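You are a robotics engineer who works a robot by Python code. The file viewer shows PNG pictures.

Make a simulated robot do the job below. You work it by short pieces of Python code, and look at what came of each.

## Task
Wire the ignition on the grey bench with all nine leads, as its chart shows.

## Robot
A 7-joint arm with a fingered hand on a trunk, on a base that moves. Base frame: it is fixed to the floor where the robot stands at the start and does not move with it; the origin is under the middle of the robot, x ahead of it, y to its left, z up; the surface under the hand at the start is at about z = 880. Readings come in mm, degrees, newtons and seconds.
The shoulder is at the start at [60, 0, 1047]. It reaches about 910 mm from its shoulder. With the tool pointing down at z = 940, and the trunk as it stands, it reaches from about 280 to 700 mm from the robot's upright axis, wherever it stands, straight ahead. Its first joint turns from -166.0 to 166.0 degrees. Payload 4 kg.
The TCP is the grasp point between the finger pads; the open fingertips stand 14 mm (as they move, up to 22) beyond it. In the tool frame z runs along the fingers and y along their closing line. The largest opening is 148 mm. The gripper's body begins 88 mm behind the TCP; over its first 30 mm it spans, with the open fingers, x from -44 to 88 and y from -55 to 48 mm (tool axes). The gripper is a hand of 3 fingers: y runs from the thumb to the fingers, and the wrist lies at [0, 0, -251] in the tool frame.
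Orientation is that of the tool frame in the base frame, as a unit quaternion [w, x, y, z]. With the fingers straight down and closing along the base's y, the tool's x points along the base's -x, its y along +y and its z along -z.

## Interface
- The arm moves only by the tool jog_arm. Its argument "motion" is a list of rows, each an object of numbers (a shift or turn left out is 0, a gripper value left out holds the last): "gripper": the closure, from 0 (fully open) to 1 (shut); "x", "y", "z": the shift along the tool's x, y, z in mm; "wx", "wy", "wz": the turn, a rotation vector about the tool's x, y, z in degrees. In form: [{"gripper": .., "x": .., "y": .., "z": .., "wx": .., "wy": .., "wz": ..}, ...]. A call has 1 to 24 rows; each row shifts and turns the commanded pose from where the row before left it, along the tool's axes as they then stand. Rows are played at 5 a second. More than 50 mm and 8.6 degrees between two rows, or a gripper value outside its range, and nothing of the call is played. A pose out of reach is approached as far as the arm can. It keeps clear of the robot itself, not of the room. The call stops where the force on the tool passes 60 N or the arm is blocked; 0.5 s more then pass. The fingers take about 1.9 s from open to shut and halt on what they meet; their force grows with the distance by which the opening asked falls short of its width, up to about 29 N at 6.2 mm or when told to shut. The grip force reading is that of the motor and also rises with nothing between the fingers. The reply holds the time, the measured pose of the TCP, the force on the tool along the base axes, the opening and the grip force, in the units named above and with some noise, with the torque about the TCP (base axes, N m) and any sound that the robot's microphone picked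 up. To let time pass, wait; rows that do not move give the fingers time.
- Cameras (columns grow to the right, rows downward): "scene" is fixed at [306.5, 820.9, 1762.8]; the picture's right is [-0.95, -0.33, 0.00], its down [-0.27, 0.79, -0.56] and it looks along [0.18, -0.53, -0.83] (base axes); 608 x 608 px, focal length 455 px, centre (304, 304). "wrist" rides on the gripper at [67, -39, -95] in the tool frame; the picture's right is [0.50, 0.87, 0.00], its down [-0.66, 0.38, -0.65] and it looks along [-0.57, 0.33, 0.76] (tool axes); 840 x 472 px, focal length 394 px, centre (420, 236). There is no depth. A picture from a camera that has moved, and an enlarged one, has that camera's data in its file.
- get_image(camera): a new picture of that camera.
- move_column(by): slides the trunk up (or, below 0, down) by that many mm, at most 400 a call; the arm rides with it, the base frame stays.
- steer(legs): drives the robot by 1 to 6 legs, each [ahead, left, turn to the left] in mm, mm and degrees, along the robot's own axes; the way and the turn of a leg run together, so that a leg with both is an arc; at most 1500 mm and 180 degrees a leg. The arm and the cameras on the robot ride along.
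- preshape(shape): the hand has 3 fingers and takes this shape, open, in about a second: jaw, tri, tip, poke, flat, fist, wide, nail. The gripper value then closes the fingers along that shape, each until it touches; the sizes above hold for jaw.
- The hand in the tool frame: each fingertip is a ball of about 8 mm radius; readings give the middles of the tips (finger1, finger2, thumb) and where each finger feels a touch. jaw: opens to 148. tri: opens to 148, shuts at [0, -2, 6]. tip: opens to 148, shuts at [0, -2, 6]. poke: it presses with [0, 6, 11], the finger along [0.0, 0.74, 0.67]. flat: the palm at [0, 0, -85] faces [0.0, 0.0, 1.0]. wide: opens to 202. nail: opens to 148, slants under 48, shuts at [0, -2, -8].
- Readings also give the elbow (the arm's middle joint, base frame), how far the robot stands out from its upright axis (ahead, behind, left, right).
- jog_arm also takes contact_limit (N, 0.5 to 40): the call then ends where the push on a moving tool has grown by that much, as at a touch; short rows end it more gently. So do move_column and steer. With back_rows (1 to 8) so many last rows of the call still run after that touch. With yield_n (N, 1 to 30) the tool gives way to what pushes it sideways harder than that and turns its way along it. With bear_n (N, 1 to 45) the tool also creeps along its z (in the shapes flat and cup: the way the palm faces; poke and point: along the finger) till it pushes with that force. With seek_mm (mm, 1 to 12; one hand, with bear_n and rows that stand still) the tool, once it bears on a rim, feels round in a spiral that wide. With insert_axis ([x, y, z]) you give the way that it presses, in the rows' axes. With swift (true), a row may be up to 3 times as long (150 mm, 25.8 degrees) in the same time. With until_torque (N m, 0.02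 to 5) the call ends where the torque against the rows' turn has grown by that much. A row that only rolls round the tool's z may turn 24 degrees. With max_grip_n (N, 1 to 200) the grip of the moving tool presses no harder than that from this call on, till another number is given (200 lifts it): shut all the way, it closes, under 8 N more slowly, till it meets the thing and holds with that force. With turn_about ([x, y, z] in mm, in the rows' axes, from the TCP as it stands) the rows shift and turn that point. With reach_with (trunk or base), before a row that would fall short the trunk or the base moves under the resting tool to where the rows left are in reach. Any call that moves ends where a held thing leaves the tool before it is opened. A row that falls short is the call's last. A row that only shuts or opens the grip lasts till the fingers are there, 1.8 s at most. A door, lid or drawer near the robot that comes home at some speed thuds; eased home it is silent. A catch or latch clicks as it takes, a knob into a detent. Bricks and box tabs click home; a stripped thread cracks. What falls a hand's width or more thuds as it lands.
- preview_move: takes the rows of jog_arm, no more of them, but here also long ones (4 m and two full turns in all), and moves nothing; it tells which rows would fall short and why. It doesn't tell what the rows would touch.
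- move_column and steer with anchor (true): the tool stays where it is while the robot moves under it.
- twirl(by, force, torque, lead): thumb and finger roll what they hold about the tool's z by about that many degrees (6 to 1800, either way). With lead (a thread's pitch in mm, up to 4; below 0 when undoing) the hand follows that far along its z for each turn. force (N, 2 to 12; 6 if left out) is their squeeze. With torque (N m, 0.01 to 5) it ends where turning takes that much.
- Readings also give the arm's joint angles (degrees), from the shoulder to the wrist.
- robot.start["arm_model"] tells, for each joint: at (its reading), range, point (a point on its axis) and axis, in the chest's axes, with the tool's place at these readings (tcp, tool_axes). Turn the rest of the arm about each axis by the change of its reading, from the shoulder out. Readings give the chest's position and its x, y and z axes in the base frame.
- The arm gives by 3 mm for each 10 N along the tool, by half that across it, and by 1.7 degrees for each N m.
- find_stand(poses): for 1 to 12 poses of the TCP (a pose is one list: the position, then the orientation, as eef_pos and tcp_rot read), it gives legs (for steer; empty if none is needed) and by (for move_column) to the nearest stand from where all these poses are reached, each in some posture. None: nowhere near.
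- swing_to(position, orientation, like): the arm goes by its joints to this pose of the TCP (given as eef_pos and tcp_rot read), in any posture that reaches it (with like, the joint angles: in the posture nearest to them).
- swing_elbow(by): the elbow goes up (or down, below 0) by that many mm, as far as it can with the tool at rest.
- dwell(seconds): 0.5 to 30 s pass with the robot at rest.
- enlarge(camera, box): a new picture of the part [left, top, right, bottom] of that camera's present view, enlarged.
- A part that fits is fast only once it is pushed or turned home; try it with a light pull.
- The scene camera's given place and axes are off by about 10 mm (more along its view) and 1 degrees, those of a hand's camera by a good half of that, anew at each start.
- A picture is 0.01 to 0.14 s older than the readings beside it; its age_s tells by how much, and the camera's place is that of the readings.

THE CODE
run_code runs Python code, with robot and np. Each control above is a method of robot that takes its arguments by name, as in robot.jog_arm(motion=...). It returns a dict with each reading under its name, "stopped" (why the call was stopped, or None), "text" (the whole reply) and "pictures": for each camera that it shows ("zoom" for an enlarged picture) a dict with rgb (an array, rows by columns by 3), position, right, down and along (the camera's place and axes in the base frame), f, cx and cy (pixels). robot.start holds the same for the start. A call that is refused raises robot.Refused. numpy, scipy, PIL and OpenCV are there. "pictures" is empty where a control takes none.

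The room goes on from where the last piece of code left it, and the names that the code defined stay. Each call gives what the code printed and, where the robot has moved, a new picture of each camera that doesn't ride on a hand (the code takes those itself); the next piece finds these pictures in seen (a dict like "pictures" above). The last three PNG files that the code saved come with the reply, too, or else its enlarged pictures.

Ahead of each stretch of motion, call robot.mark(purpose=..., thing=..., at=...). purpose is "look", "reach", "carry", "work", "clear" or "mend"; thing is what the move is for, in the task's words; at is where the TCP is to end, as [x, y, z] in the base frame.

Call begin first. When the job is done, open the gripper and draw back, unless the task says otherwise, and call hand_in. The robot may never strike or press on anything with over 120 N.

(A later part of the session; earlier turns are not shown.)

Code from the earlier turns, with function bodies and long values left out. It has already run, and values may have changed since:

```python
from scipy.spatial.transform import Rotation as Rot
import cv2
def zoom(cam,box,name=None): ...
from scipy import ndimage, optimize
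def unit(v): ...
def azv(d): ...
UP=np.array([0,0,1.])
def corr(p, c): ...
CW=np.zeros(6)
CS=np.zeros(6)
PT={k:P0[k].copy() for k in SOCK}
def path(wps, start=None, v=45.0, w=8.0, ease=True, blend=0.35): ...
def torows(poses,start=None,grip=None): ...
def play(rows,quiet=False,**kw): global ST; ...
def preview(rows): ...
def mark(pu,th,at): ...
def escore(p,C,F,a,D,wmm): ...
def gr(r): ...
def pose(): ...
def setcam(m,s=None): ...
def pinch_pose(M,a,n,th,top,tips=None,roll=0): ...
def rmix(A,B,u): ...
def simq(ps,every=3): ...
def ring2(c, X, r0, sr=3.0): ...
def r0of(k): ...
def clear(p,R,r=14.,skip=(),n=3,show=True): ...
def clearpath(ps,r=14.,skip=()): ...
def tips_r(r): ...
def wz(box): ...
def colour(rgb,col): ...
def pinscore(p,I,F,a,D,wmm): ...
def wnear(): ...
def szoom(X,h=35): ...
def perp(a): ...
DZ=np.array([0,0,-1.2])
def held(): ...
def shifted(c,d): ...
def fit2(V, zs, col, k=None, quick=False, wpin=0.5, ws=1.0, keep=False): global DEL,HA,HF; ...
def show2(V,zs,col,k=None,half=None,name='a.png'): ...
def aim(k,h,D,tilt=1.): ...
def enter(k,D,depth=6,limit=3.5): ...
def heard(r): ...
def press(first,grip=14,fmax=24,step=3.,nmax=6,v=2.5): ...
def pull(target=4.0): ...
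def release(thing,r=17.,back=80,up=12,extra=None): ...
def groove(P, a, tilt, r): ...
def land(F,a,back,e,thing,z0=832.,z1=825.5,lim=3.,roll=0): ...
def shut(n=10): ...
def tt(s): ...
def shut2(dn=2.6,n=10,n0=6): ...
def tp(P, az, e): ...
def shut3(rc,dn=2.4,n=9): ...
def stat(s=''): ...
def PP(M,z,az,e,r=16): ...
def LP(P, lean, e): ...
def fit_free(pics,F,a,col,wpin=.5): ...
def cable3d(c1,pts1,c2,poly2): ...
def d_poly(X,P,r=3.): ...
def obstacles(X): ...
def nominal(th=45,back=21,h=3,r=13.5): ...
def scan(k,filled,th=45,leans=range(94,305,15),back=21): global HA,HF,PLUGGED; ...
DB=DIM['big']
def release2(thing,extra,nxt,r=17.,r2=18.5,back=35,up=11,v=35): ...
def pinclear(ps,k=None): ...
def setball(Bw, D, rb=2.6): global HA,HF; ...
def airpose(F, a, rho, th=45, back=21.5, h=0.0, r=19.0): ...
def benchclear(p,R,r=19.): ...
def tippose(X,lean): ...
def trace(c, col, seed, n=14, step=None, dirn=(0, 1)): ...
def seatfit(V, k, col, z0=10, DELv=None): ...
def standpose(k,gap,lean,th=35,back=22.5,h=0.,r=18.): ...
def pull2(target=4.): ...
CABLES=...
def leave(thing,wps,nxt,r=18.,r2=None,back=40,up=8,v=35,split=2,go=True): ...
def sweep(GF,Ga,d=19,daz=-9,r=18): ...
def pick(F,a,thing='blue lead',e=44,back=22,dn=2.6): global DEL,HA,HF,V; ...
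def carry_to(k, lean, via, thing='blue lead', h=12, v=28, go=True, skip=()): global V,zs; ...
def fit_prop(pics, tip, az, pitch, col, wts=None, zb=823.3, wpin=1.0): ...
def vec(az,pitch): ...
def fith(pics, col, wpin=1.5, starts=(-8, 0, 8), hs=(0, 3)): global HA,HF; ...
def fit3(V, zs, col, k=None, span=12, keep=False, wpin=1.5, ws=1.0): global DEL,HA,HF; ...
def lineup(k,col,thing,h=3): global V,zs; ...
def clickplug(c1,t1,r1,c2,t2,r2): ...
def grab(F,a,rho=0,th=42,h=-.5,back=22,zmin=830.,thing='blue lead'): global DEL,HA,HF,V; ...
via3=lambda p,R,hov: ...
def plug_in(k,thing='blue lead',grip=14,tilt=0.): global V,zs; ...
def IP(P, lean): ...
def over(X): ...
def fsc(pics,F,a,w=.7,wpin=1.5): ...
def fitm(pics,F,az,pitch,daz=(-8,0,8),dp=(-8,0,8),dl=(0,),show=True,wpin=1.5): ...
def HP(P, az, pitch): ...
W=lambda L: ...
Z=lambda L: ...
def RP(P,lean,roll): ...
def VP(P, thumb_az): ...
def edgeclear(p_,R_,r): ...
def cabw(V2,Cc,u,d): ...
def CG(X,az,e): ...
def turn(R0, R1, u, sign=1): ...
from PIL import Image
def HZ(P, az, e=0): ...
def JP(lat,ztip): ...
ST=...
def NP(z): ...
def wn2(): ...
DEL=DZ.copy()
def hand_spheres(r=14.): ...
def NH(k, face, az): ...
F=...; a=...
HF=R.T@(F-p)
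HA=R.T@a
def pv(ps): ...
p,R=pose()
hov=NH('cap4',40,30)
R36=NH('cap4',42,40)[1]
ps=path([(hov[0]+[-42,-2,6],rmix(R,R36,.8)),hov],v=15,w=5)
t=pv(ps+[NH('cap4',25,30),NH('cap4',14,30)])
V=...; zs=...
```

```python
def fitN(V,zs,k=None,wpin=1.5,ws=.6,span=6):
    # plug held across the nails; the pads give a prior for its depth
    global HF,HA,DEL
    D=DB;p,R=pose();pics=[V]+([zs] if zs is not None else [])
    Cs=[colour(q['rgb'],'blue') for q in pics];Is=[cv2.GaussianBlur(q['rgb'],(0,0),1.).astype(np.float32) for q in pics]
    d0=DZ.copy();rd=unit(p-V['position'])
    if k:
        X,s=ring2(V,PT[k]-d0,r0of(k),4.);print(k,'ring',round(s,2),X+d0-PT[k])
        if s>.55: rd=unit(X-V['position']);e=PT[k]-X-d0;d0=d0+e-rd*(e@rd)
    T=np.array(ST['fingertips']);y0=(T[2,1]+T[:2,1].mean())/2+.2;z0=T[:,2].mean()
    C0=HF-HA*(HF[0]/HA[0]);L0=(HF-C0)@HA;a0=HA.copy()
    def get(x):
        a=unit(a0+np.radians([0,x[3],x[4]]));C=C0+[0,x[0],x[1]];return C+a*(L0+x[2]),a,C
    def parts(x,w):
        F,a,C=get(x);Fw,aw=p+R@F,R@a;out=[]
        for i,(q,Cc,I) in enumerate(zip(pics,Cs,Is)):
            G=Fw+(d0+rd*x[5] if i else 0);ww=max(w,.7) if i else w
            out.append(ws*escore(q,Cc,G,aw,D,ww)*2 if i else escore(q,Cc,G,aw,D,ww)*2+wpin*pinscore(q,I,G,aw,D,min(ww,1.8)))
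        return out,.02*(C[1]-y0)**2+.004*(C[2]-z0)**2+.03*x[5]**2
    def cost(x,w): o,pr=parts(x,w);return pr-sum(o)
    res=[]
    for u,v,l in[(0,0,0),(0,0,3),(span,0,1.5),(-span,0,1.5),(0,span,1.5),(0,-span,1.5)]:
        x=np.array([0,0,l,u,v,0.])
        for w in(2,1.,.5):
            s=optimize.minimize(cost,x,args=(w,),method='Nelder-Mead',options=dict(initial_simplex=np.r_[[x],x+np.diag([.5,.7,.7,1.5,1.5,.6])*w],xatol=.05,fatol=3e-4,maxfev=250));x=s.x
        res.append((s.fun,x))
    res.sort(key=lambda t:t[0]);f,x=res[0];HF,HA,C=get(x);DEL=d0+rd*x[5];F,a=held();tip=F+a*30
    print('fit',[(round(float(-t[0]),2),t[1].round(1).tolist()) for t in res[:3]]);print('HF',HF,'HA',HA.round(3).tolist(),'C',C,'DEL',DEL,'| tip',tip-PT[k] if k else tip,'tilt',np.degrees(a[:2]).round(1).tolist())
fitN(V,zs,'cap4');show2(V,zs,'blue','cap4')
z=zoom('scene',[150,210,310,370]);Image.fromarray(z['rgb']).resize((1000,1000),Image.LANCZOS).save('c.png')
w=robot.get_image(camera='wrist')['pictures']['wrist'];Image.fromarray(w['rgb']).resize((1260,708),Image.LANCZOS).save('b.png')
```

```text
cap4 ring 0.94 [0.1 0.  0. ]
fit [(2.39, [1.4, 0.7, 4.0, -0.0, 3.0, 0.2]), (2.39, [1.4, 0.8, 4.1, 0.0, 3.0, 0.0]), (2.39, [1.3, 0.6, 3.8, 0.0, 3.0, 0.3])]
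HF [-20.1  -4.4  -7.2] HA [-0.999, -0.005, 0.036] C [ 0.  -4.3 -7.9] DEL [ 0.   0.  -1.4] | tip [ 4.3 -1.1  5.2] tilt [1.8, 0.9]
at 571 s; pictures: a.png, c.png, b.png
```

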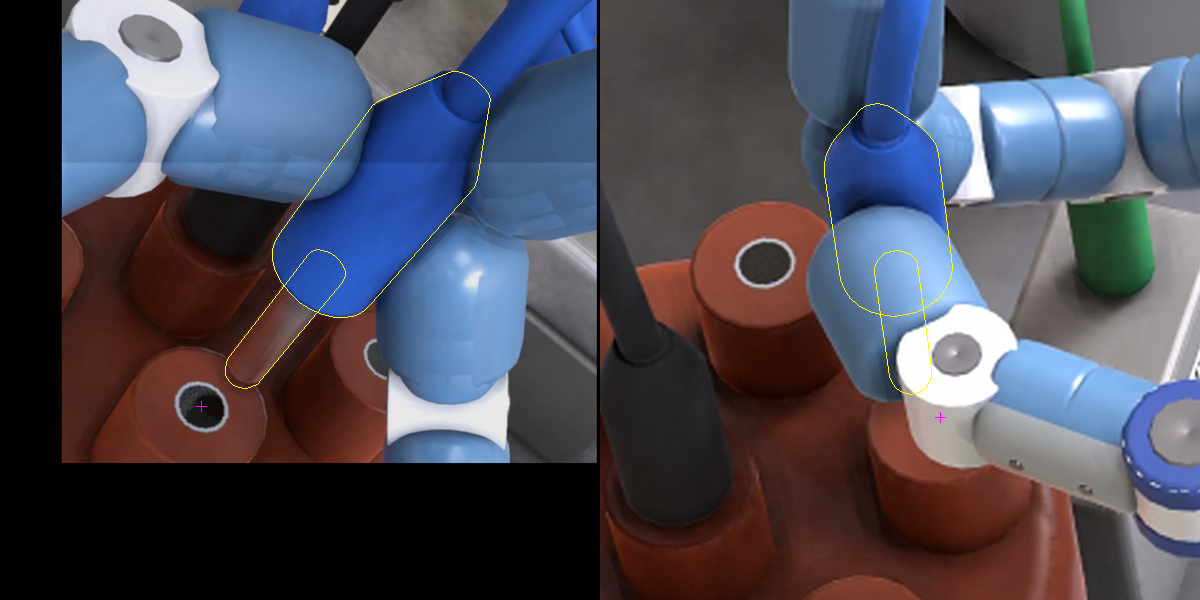

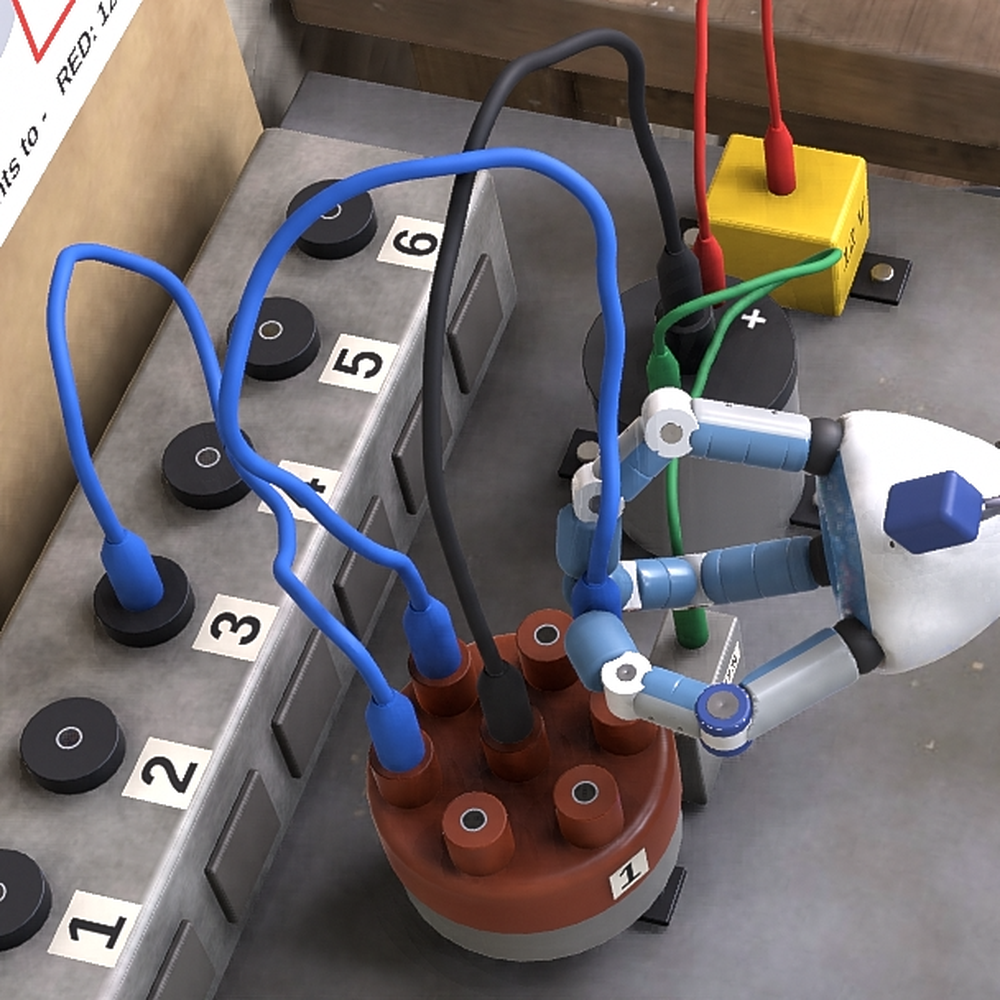

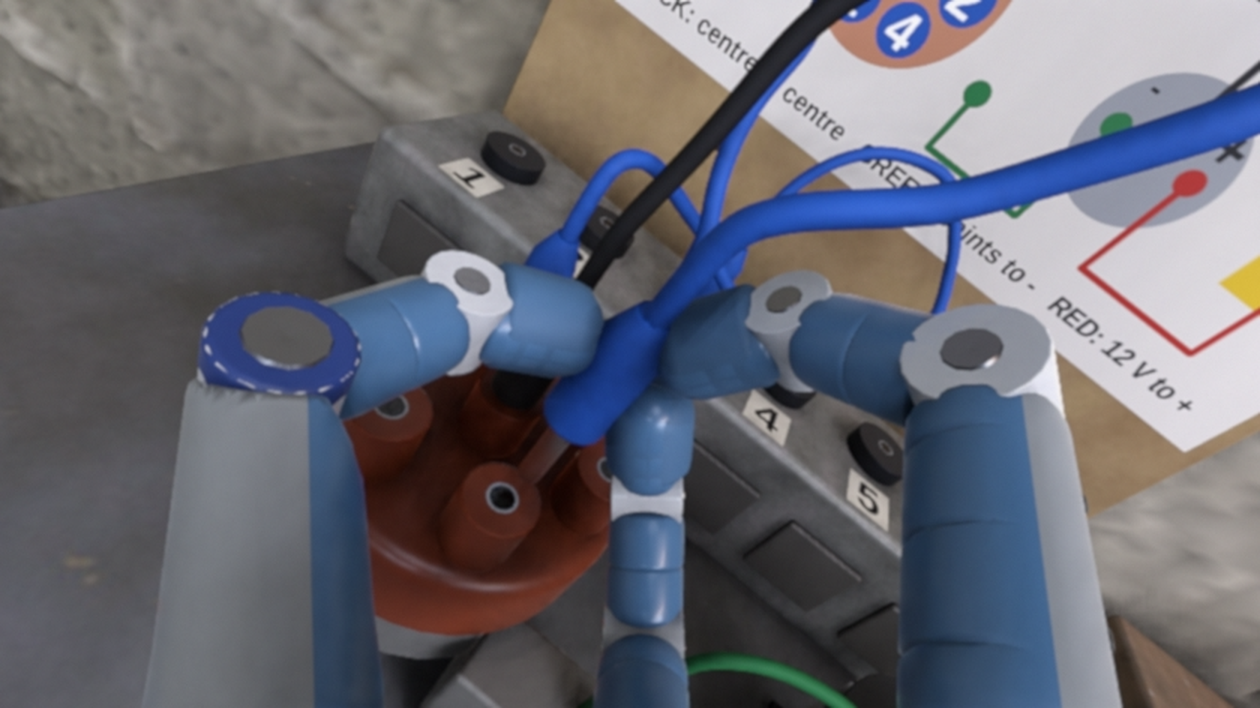

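```python
g=aim('cap4',2.2,DB,tilt=.8);mark('carry','blue lead',g[0]);play(torows(path([g],v=3,w=2))+[dict()],quiet=True);stat()
V=wn2();zs=szoom(held()[0]-[0,0,10],25);fitN(V,zs,'cap4',span=3);show2(V,zs,'blue','cap4')
```

```text
572.0 [[9.9, 7.1, -10.2], [-9.6, 8.7, -9.6], [0.4, -17.0, -8.3]] [[7.6, 2.5, -9.5], [-10.8, 3.0, -9.3], [-0.2, -11.7, -8.4]] w 14.9 gf 6.6 F [0.3, 0.4, -0.8] Tz [988.4 968.9 978.8]  
cap4 ring 0.76 [0.2 0.1 0. ]
fit [(2.44, [-0.3, 0.0, 0.1, 0.8, 0.2, 0.3]), (2.43, [-0.3, 0.1, 0.3, 0.9, 0.4, 0.2]), (2.42, [-0.3, -0.1, 0.3, 1.1, 1.0, 0.4])]
HF [-20.2  -4.4  -7.1] HA [-0.999, 0.008, 0.039] C [ 0.  -4.6 -7.9] DEL [ 0.1 -0.1 -1.6] | tip [-1.   0.8  2. ] tilt [0.9, -0.2]
at 573 s; pictures: scene, a.png
```

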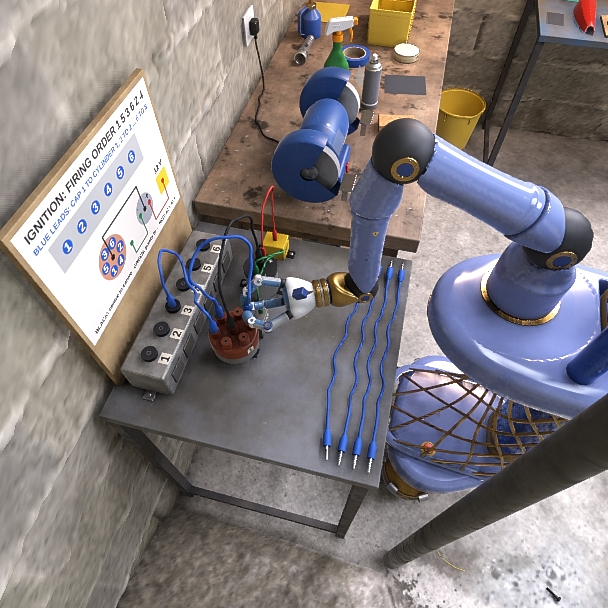

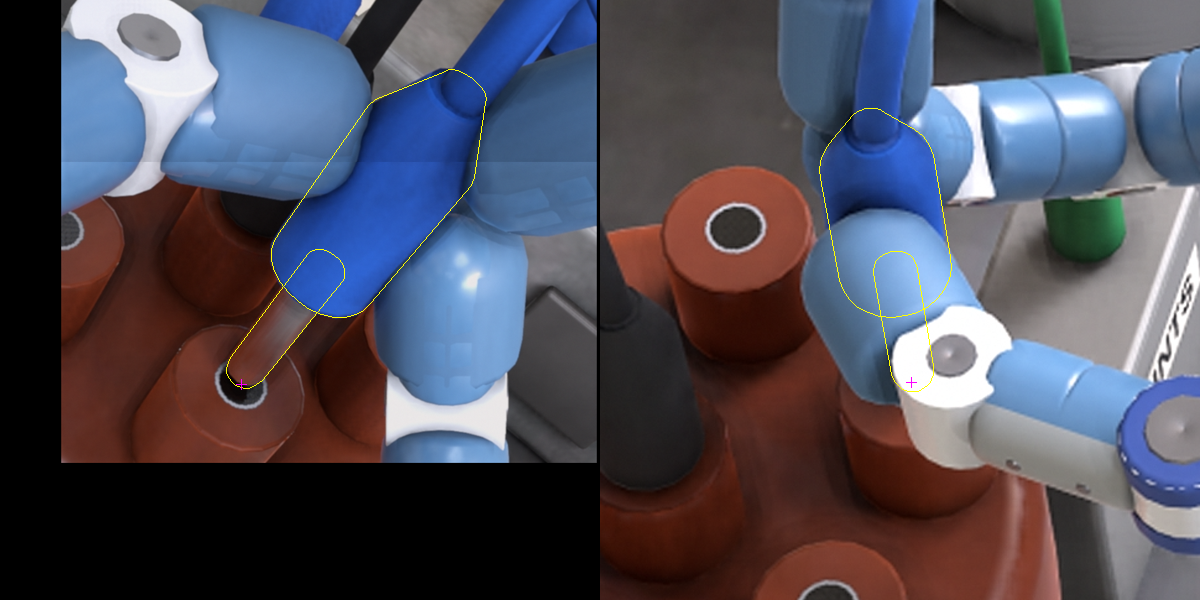

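```python
g=aim('cap4',1.3,DB,tilt=.5);mark('carry','blue lead',g[0]-[0,0,18])
ps=[(g[0]-[0,0,z_],g[1]) for z_ in[0,1.5,3.2,5.2,7.7,10.5,13.5,16.5,18.5]]
r_=play(torows(ps),quiet=True,contact_limit=3);stat('in');F,a=held();print('tip from hole',F+a*30-PT['cap4'])
V=wn2();zs=szoom(held()[0]-[0,0,10],25);show2(V,zs,'blue','cap4')
```

```text
in 575.9 [[9.9, 7.1, -10.2], [-10.2, 8.5, -10.1], [-0.4, -17.3, -8.1]] [[8.3, 1.1, -8.7], [-9.8, 2.9, -9.7], [0.4, -12.0, -7.8]] w 14.8 gf 6.8 F [0.0, -0.6, -1.7] Tz [974.4 954.3 964.2] stopped in row 9: the force on the tool changed by as much as was asked; the commanded pose now lies on the row's line, as far along as the tool got 
tip from hole [ -1.3  -0.3 -11.9]
at 576 s; pictures: scene, a.png
```

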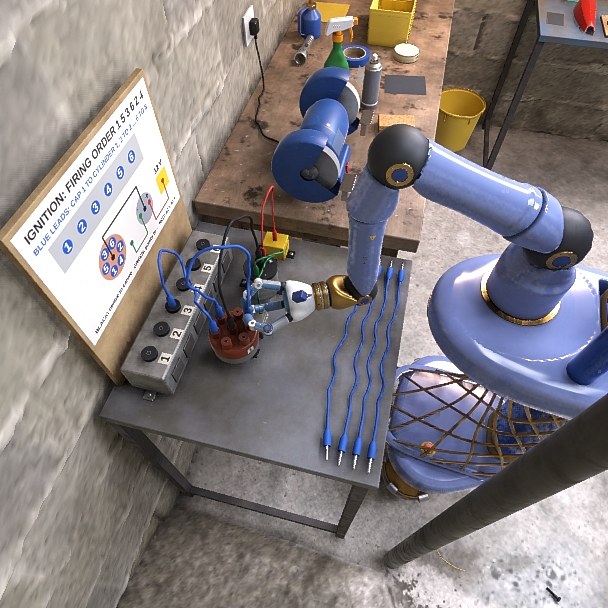

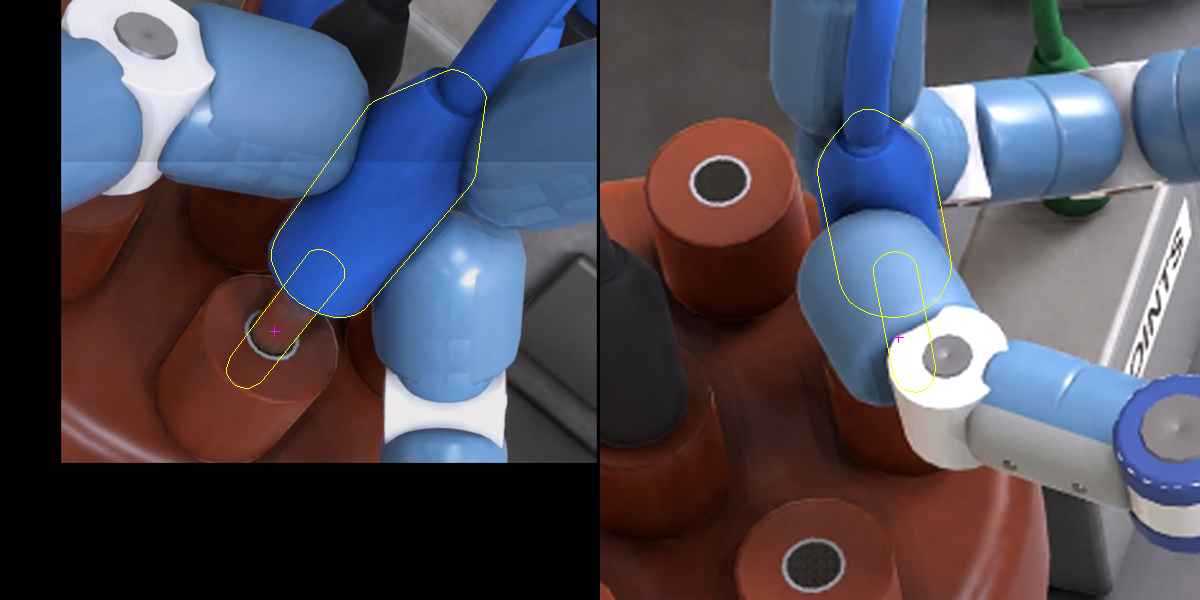

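```python
p,R=pose();r_=play(torows([(p+[.4,.1,-2],R),(p+[.6,.2,-4],R)])+[dict()],quiet=True,contact_limit=6);stat('in');F,a=held();print('tip from hole',F+a*30-PT['cap4'])
V=wn2();zs=szoom(held()[0]-[0,0,10],25);fitN(V,zs,None,span=2);show2(V,zs,'blue','cap4');F,a=held();print(F-PT['cap4'])
p,R=pose();clear(p,R,r=23,n=5)
```

```text
in 576.6 [[10.1, 6.9, -8.0], [-8.4, 7.7, -10.1], [-0.4, -17.3, -8.1]] [[8.3, 1.1, -8.1], [-9.5, 1.9, -9.5], [0.2, -11.5, -7.2]] w 14.8 gf 7.0 F [-1.3, -0.6, 4.4] Tz [972.1 953.7 961.7]  
tip from hole [  0.3   0.9 -14.3]
fit [(2.08, [-0.7, -0.7, -0.7, 1.1, -1.6, 0.8]), (2.08, [-0.7, -0.7, -0.7, 1.1, -1.7, 0.8]), (2.07, [-0.8, -0.8, -0.8, 1.2, -1.6, 1.0])]
HF [-19.5  -4.8  -8.4] HA [-1.0, 0.028, 0.01] C [ 0.  -5.3 -8.6] DEL [ 0.7  0.1 -1.7] | tip [577.  382.9 910.9] tilt [-0.6, -1.8]
[-0.5  0.7 16.4]
[(3.6, 'tcap4', 'f2-tip'), (4.8, 'tcap2', 'f2-tip'), (7.3, 'cap', 'f2-mid'), (12.9, 'plug pts', 'f2-mid'), (14.4, 'cable green', 'f2-mid')]
at 577 s; pictures: scene, a.png
```

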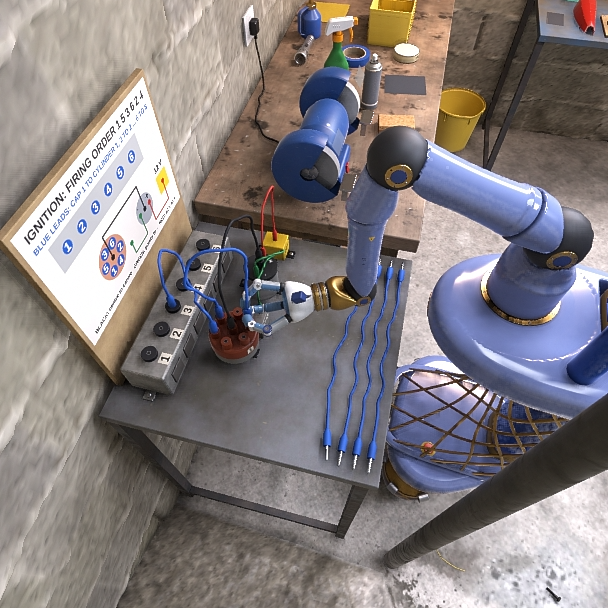

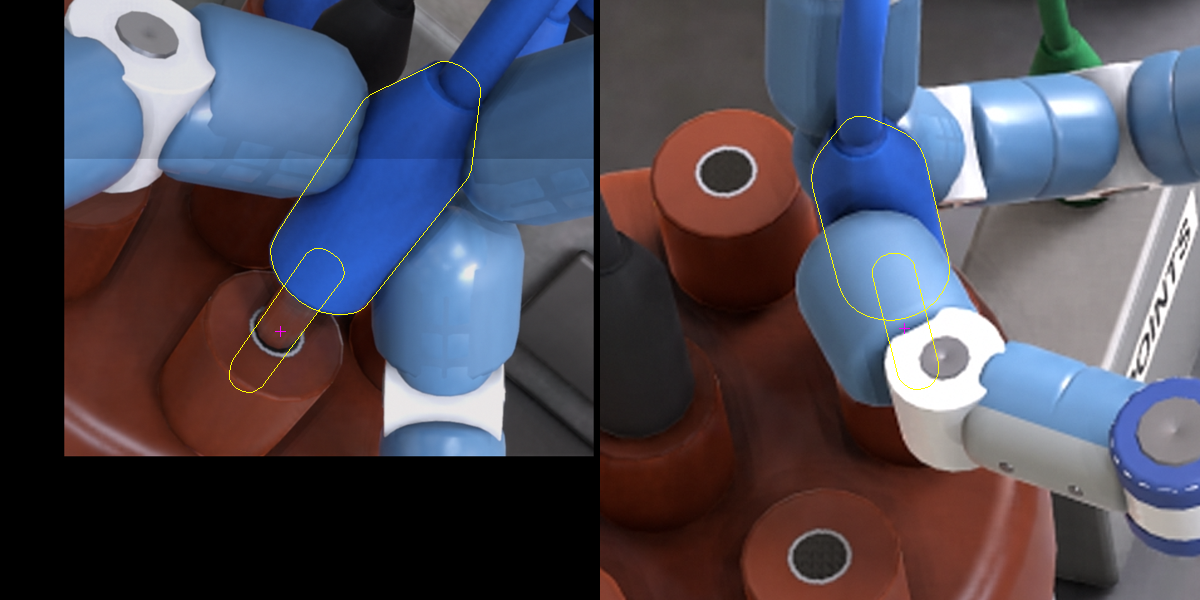

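```python
p,R=pose();z_=R[:,2];F0=held()[0]
SHAPE='jaw';gG=airpose(F0,-UP,0) if 0 else None
def SP(F,lean,th=40,back=22,h=-3.8,r=18.5):  # deep grip of a standing plug, thumb on the lean side
    return pinch_pose(np.array(F)+UP*back+azv(lean)*h,-UP,azv(lean),th,'thumb',tips_r(r))
gG=SP(F0-DZ,214);SHAPE='nail'
far=(gG[0]-gG[1][:,2]*75+azv(214)*55,gG[1])
Rl=Rot.from_rotvec([0,0,np.radians(12)]).as_matrix()
ps0=[(p+[0,0,1.5],R),(p+[0,0,2],R),(p-z_*4+[0,0,2.5],R),(p-z_*16+[0,0,4],R)]
ps1=path([(p-z_*45+[0,0,12],R),(far[0]+[5,0,-15],Rl@rmix(R,far[1],.55)),far],start=ps0[-1],v=22,w=7.5)
simq(ps0+ps1,3);clearpath(ps0+ps1,22);print(pv(ps0+ps1))
SHAPE='jaw';clear(*far,r=82,n=4);SHAPE='nail';print(far[0])
```

```text
[586.9 384.  963.3] [-11.  58.   4. 124. 164.  88. -93.] 0.0 elbow [ 346.   233.4 1295.5] wrist [369.6 258.7 971.9] cam [ 487.4  371.2 1033.7]
[573.  376.  966.3] [-11.  57.   4. 127. 163.  91. -94.] 0.0 elbow [ 344.6  230.5 1299.6] wrist [355.7 250.8 975. ] cam [ 473.5  363.2 1036.8]
[540.5 356.4 979.2] [-11.  53.  -2. 134. 155.  92. -97.] 0.0 elbow [ 333.   224.  1322.3] wrist [333.5 215.6 997. ] cam [ 440.1  343.4 1048.4]
[520.1 342.3 989.9] [ -13.   45.  -14.  136.  137.   84. -105.] 0.0 elbow [ 305.9  221.7 1360.7] wrist [ 345.2  170.  1041.9] cam [ 417.6  327.8 1055.6]
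[ 500.1  328.5 1000.5] [ -16.   36.  -23.  136.  120.   73. -111.] 0.0 elbow [ 268.4  221.  1399.4] wrist [ 358.7  144.6 1096.3] cam [ 396.2  311.5 1063.3]
[ 489.4  322.1 1009.7] [ -24.   26.  -29.  136.  111.   55. -116.] 0.0 elbow [ 214.7  226.8 1436.7] wrist [ 363.3  160.9 1154.9] cam [ 382.8  311.3 1069.3]
[ 486.7  322.1 1017.6] [ -35.   16.  -30.  136.  108.   30. -121.] 0.0 elbow [ 161.   228.2 1461.3] wrist [ 356.   212.1 1201.6] cam [ 375.4  323.5 1069. ]
[ 485.8  322.1 1020.2] [ -38.   14.  -29.  136.  108.   22. -123.] 0.0 elbow [ 148.   228.1 1465.7] wrist [ 352.   231.9 1212.5] cam [ 372.9  326.8 1067.9]
clearance [5, 5, 6, 12, 19, 30, 33, 36, 41, 48, 55, 64, 72, 80, 87, 93, 99, 104, 107, 108, 108]
[(4.8, 'tcap4', 'f2-tip'), (4.9, 'tcap2', 'f2-tip'), (9.5, 'cap', 'f2-mid')]
every row is in reach
[(56.2, 'cable black', 'f2-tip'), (93.1, 'cable green', 'f2-tip'), (105.5, 'plug coilc', 'f2-tip'), (106.8, 'cable red', 'f2-tip')]
[ 485.8  322.1 1020.2]
at 577 s; pictures: scene
```

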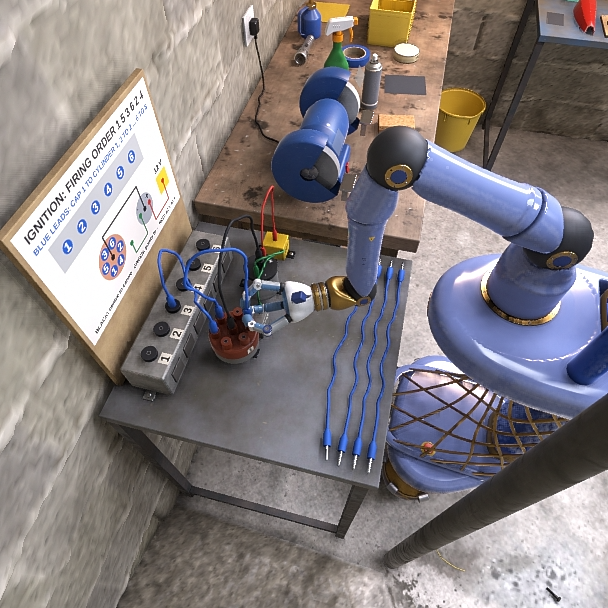

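```python
mark('clear','blue lead',ps1[2][0]);r_=play(torows([ps0[0]]+ps0+ps1[:3],grip=.78),quiet=True,contact_limit=6);stat('out')
w=robot.get_image(camera='wrist')['pictures']['wrist'];Image.fromarray(w['rgb']).resize((1260,708),Image.LANCZOS).save('b.png')
if not r_['stopped']:
    mark('reach','blue lead',far[0]);r_=play(torows(ps1[3:],grip=lambda u:.78*(1-u)),quiet=True);ST=robot.preshape(shape='jaw');SHAPE='jaw';stat('jaw');print(ST['joint angles'])
    w2=robot.get_image(camera='wrist')['pictures']['wrist'];Image.fromarray(w2['rgb']).resize((1260,708),Image.LANCZOS).save('a.png')
    z=zoom('scene',[150,210,310,370]);Image.fromarray(z['rgb']).resize((1000,1000),Image.LANCZOS).save('c.png')
```

```text
out 580.2 [[21.3, 11.8, -7.8], [-20.4, 11.5, -8.2], [-0.1, -25.0, -8.1]] [None, None, None] w 32.6 gf 0.0 F [0.9, 0.3, -0.3] Tz [1001.7  960.3  976.6]  
jaw 584.5 [[70.8, 41.0, 5.6], [-71.2, 40.7, 5.8], [0.3, -81.4, 6.2]] [None, None, None] w 147.7 gf 0.1 F [0.6, -0.2, -0.2] Tz [1042.1 1041.5  962.8]  
[-38.6, 14.5, -29.4, 135.3, 107.3, 22.0, -122.9]
at 585 s; pictures: scene, b.png, a.png, c.png
```

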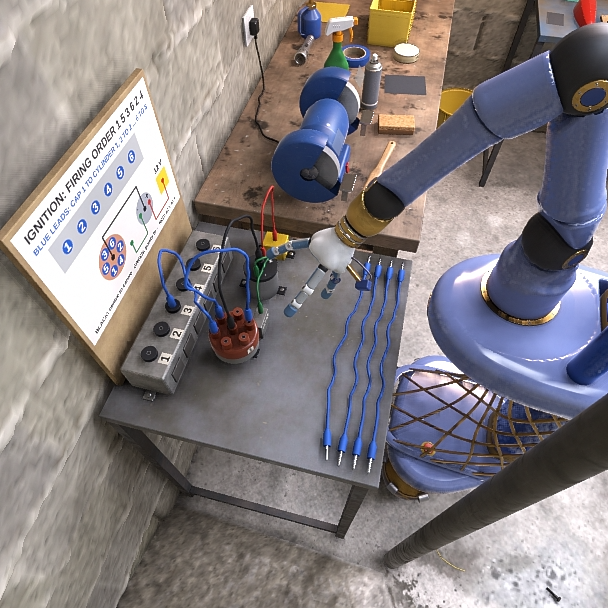

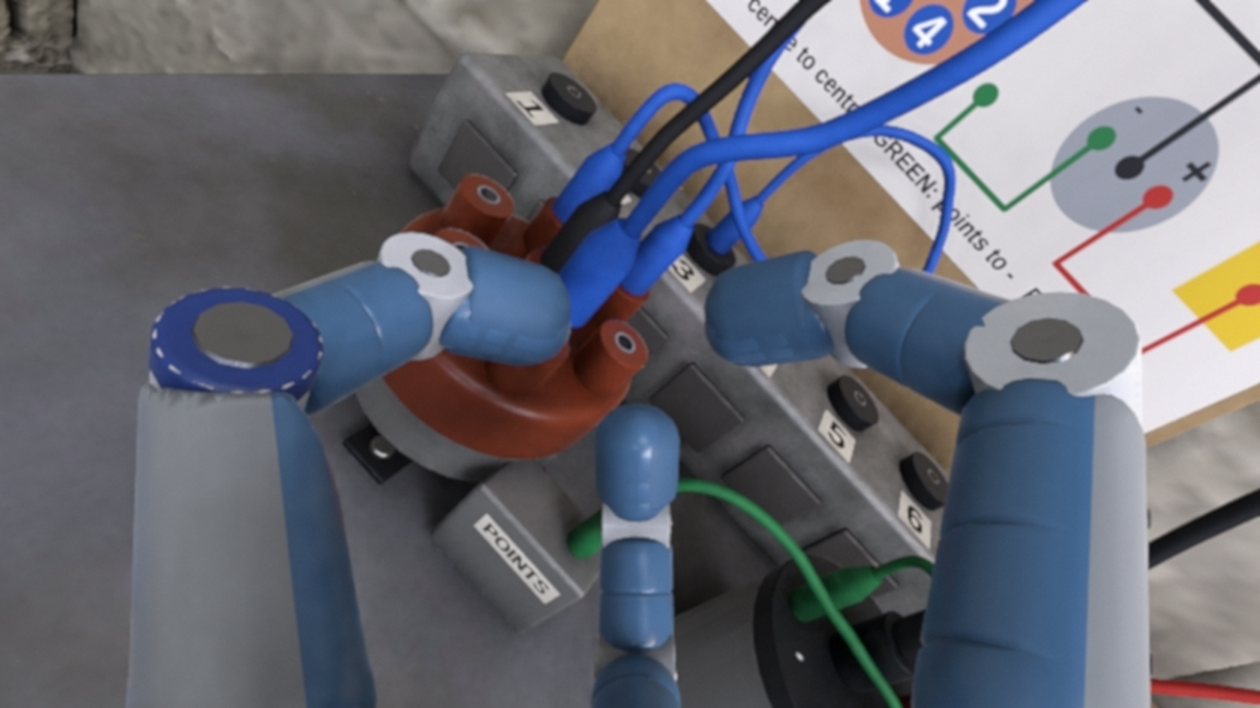

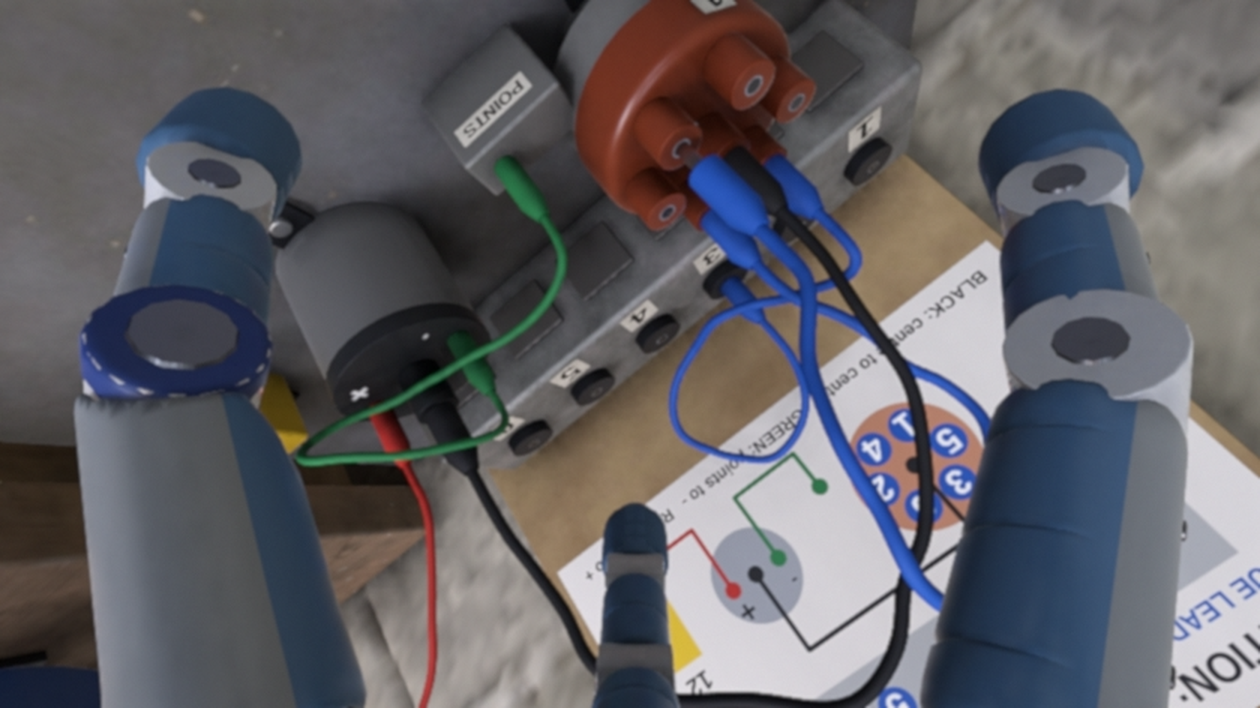

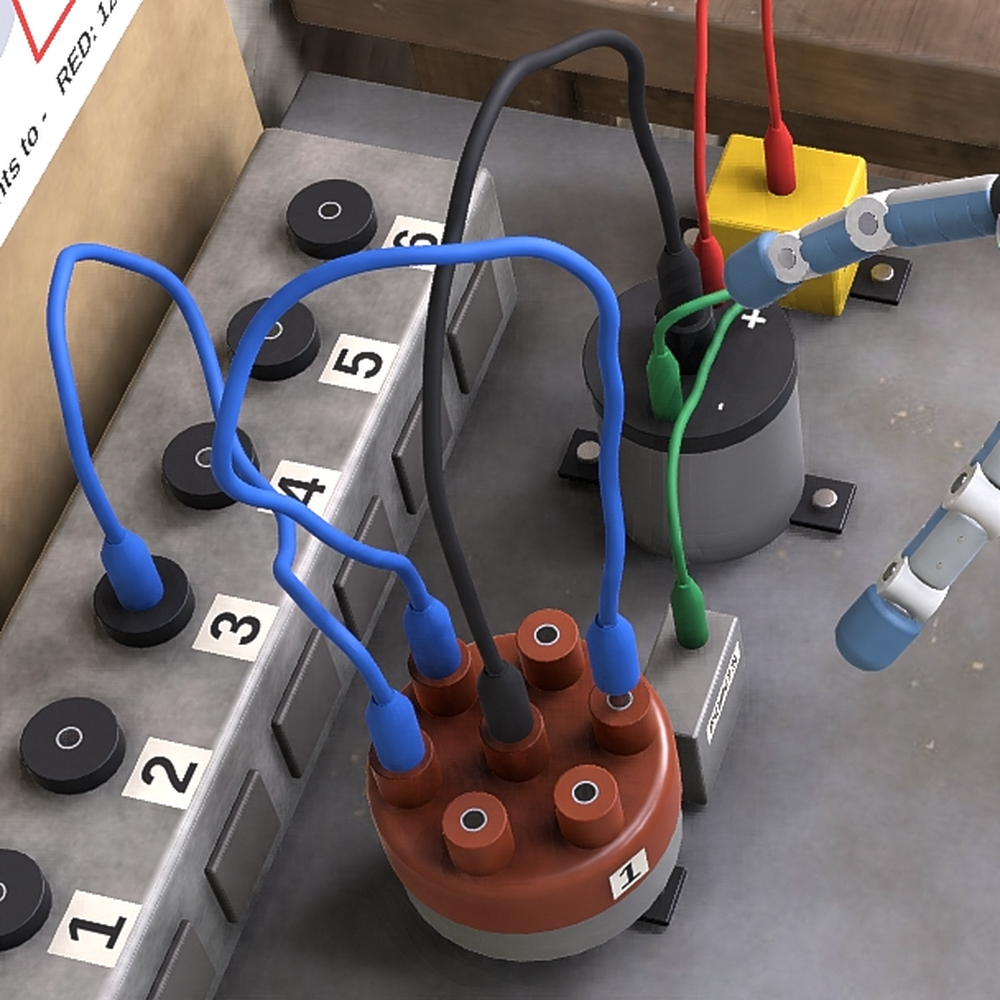

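```python
wb=corr(setcam(w2),CW);zc=shifted(corr(z,CS),-DZ);sz=zc['rgb'].shape[0]/1000
sp=np.array([(610,620),(615,560),(608,490),(615,400),(612,315),(585,270),(530,244),(440,253)])*sz
A1=cable3d(wb,[(x/1.5,y/1.5) for x,y in[(757,228),(790,258),(808,290),(808,360),(830,420),(880,510),(935,600)]],zc,sp)
sp2=np.array([(420,600),(400,565),(350,550),(300,515),(250,495),(220,465),(230,390),(270,305)])*sz
A2=cable3d(wb,[(x/1.5,y/1.5) for x,y in[(755,262),(790,295),(850,315),(920,372),(980,415)]],zc,sp2)
V=wz([420,70,540,190]);zs=szoom(F0,22)
F,a=fitm([V,shifted(zs,-DZ)],F0-DZ,270,-88,daz=(0,),dp=(0,))
```

```text
[575.5 383.1 976.6] 0.1
[572.3 383.5 995.5] 0.1
[ 571.2  380.1 1009.4] 0.2
[ 577.4  365.  1027.9] 0.3
[ 576.7  356.7 1049.1] 0.2
[ 575.7  350.1 1080.5] 0.1
[ 589.   346.5 1111.8] 0.0
[644.3 387.5 961. ] 1.0
[645.5 390.2 984.6] 0.1
[ 642.6  403.7 1010.6] 0.0
[ 668.   415.9 1047.4] 0.1
[ 672.1  423.3 1078.3] 0.2
face [576.8 383.6 942.5] az -28.9 pitch -88.1 tip [577.7 383.2 912.5] [1.84]
at 585 s; pictures: a.png
```

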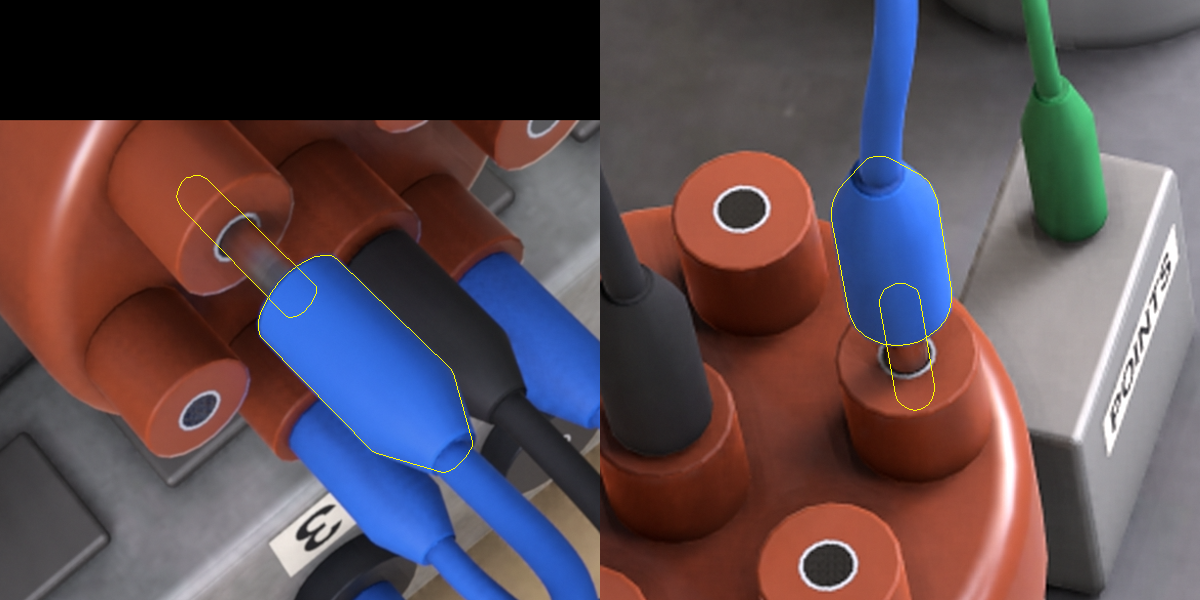

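```python
GF=F.copy()
CABLES['blue6']=list(A1[1:])+[np.array([625,362,1128.]),np.array([660,400,1110.])]+list(A2[::-1])
for lean in(175,185,195,205,214):
    g=SP(GF,lean);print(lean,end=' ');clear(*g,r=19,n=4)
    g1=(g[0]-g[1][:,2]*22,g[1]);clear(*g1,r=19,n=2)
```

```text
175 [(16.1, 'tcap4', 'thumb-tip'), (16.4, 'plug capc', 'f1-tip'), (16.8, 'cable black', 'f1-tip'), (20.2, 'cable blue6', 'f2-prox')]
[(11.9, 'cable blue6', 'f2-tip'), (32.4, 'cable black', 'f1-tip')]
185 [(16.1, 'tcap4', 'thumb-tip'), (18.3, 'cable blue6', 'f2-prox'), (18.7, 'plug capc', 'f1-tip'), (19.7, 'cable black', 'f1-tip')]
[(12.1, 'cable blue6', 'f1-tip'), (35.3, 'cable black', 'f1-tip')]
195 [(16.0, 'tcap4', 'thumb-tip'), (17.0, 'cable blue6', 'f2-prox'), (21.2, 'plug capc', 'f1-tip'), (22.7, 'cable black', 'f1-tip')]
[(11.6, 'cable blue6', 'f1-tip'), (37.3, 'tcap4', 'thumb-tip')]
205 [(15.9, 'cable blue6', 'f2-prox'), (16.0, 'tcap4', 'thumb-tip'), (23.9, 'plug capc', 'f1-tip'), (25.6, 'cable black', 'f1-tip')]
[(11.1, 'cable blue6', 'f1-tip'), (37.2, 'tcap4', 'thumb-tip')]
214 [(15.5, 'cable blue6', 'f2-prox'), (15.9, 'tcap4', 'thumb-tip'), (25.6, 'plug capc', 'f2-tip'), (27.2, 'cable black', 'f2-tip')]
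[(10.8, 'cable blue6', 'f1-tip'), (37.2, 'tcap4', 'thumb-tip')]
at 585 s; pictures: none, as the robot has not moved
```

```python
g=SP(GF,205);p,R=pose();g1=(g[0]-g[1][:,2]*10+azv(205)*16,g[1]);g2=(g[0]-g[1][:,2]*40+azv(205)*32,g[1])
ps=path([g2,g1],v=11,w=5);n=len(ps);print(n,pv(ps+[g]));simq(ps+[g],3)
rs=[82+(19-82)*min((i+1)/(n-3),1) for i in range(n)];print([round(clear(p_,R_,r_,show=False)) for (p_,R_),r_ in zip(ps,[82,82]+rs)])
mark('reach','blue lead',g[0]);r_=play(torows(ps,grip=lambda u:gr(82+(19-82)*min(u*1.6+.15,1))),quiet=True,contact_limit=None) if 0 else play(torows(ps,grip=lambda u:gr(82+(19-82)*min(u*1.6+.15,1))),quiet=True)
stat('near');V=wnear();zs=szoom(GF,25)
F,a=fitm([V,shifted(zs,-DZ)],GF,270,-88,daz=(0,),dp=(0,));print(ST['joint angles'])
```

```text
11 every row is in reach
[ 490.5  326.7 1017.4] [ -39.   15.  -29.  135.  110.   21. -124.] 0.0 elbow [ 152.2  233.7 1463.3] wrist [ 355.6  238.  1209.6] cam [ 377.8  332.9 1065.2]
[ 508.   345.4 1002.4] [ -44.   20.  -30.  132.  123.   19. -127.] 0.0 elbow [ 166.1  261.9 1451.4] wrist [ 365.6  269.5 1194.7] cam [ 396.2  361.8 1050.2]
[527.5 360.6 986.9] [ -47.   26.  -31.  128.  129.   18. -127.] 0.0 elbow [ 181.7  287.7 1435.9] wrist [ 381.3  292.4 1179.2] cam [ 416.8  382.9 1034.7]
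[547.8 370.1 972.4] [ -45.   31.  -29.  123.  129.   19. -125.] 0.0 elbow [ 200.8  300.9 1420.5] wrist [ 401.6  301.9 1164.7] cam [ 437.   392.4 1020.1]
[570.4 380.6 963.1] [ -43.   34.  -27.  118.  127.   18. -122.] 0.0 elbow [ 218.3  306.4 1407.1] wrist [ 424.1  312.4 1155.4] cam [ 459.6  402.9 1010.8]
[55, 54, 53, 48, 43, 38, 34, 28, 23, 20, 19]
near 587.2 [[12.2, 7.3, 4.9], [-13.2, 7.6, 5.5], [0.1, -20.3, 4.7]] [None, None, None] w 23.1 gf 0.1 F [-0.3, 0.5, -0.6] Tz [971.8 971.6 954.3]  
face [576.7 384.  943. ] az -24.1 pitch -88.3 tip [577.5 383.6 913. ] [1.57]
[-45.3, 30.9, -29.1, 123.2, 129.0, 18.8, -125.4]
at 587 s; pictures: scene, a.png
```

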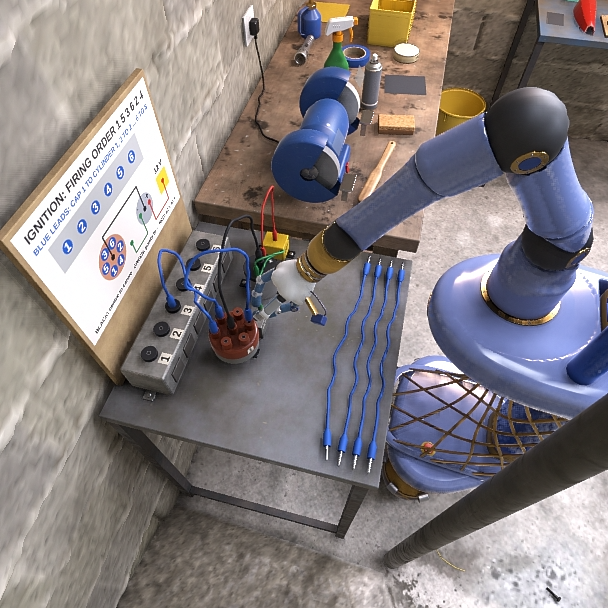

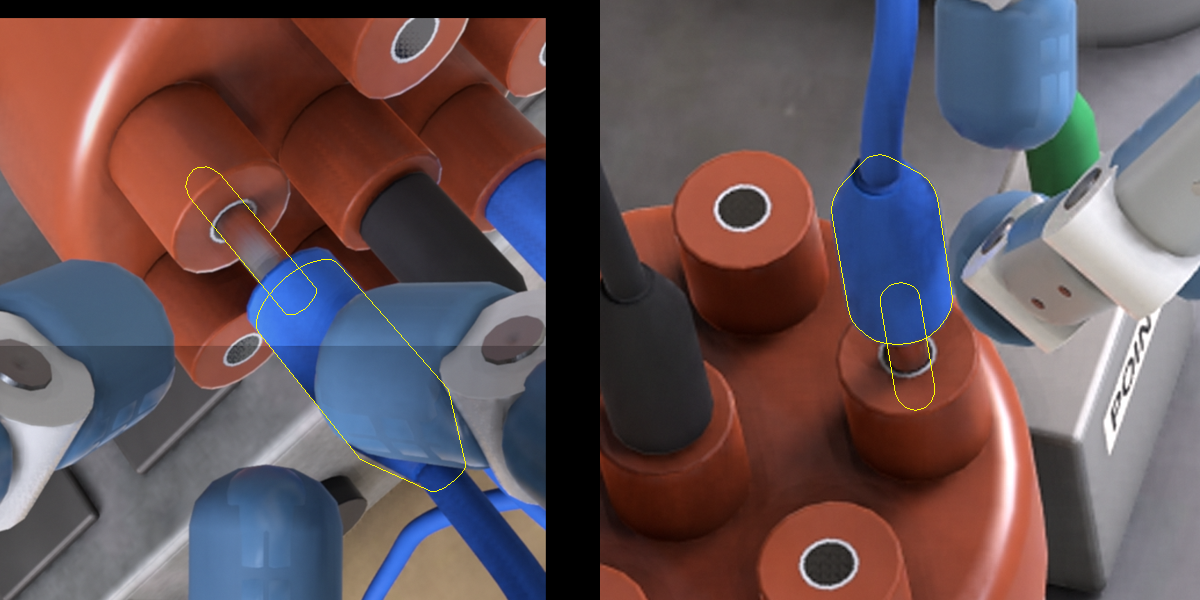

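```python
r=robot.get_image(camera='wrist');print(r.get('fingertips'),r['text'][:300])
play([dict(gripper=gr(20)),dict()],quiet=True);stat()
```

```text
None taken
 587.7 [[17.5, 10.6, 6.1], [-16.8, 9.7, 5.0], [0.7, -20.2, 6.2]] [None, None, None] w 24.0 gf 0.0 F [-1.0, 0.3, 0.7] Tz [973.8 974.2 954. ]
at 588 s; pictures: scene
```

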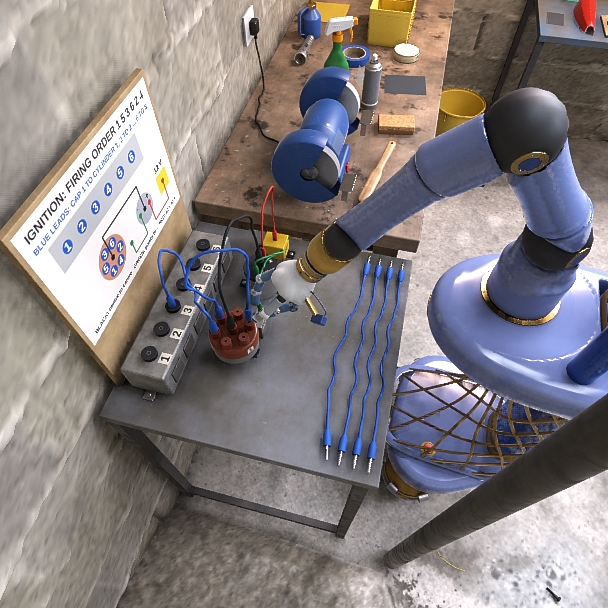

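```python
def regrip(GF,lean,thing='blue lead',r=20,th=40,back=22):
    global HF,HA,DEL,V,zs
    g=SP(GF,lean,th=th,back=back);mark('reach',thing,g[0]);r_=play(torows(path([g],v=5.5,w=4)),quiet=True,contact_limit=3);stat('in')
    play([dict(gripper=gr(13.6)),dict(),dict()],quiet=True,max_grip_n=9);stat('shut')
    p,R=pose();DEL=DZ.copy();HF=R.T@(GF-p);HA=R.T@-UP
    V=wnear();zs=szoom(GF,25);h_=fith([V],'blue',starts=(-4,4),hs=(-4,-1));show2(V,zs,'blue');return h_
GF=np.array([576.8,383.6,942.2]);regrip(GF,205)
```

```text
in 589.3 [[17.5, 10.6, 6.1], [-16.8, 9.7, 5.0], [0.7, -20.2, 6.2]] [None, None, None] w 24.1 gf 0.0 F [-0.1, 0.1, 0.2] Tz [963.3 963.7 943.5]  
shut 590.5 [[13.8, 7.1, 5.5], [-14.4, 7.2, 5.4], [0.3, -13.1, 5.1]] [[7.0, 7.1, 5.6], [-7.8, 7.2, 5.0], [0.4, -7.8, 8.2]] w 16.7 gf 6.9 F [0.3, 0.5, 0.2] Tz [961.5 961.7 948.9]  
held: h -3.1 side 0.1 theta 42.6 yaw 2.4 grip 19.4 scores [1.31, 1.32, 1.32, 0.9]
at 591 s; pictures: scene, a.png
```

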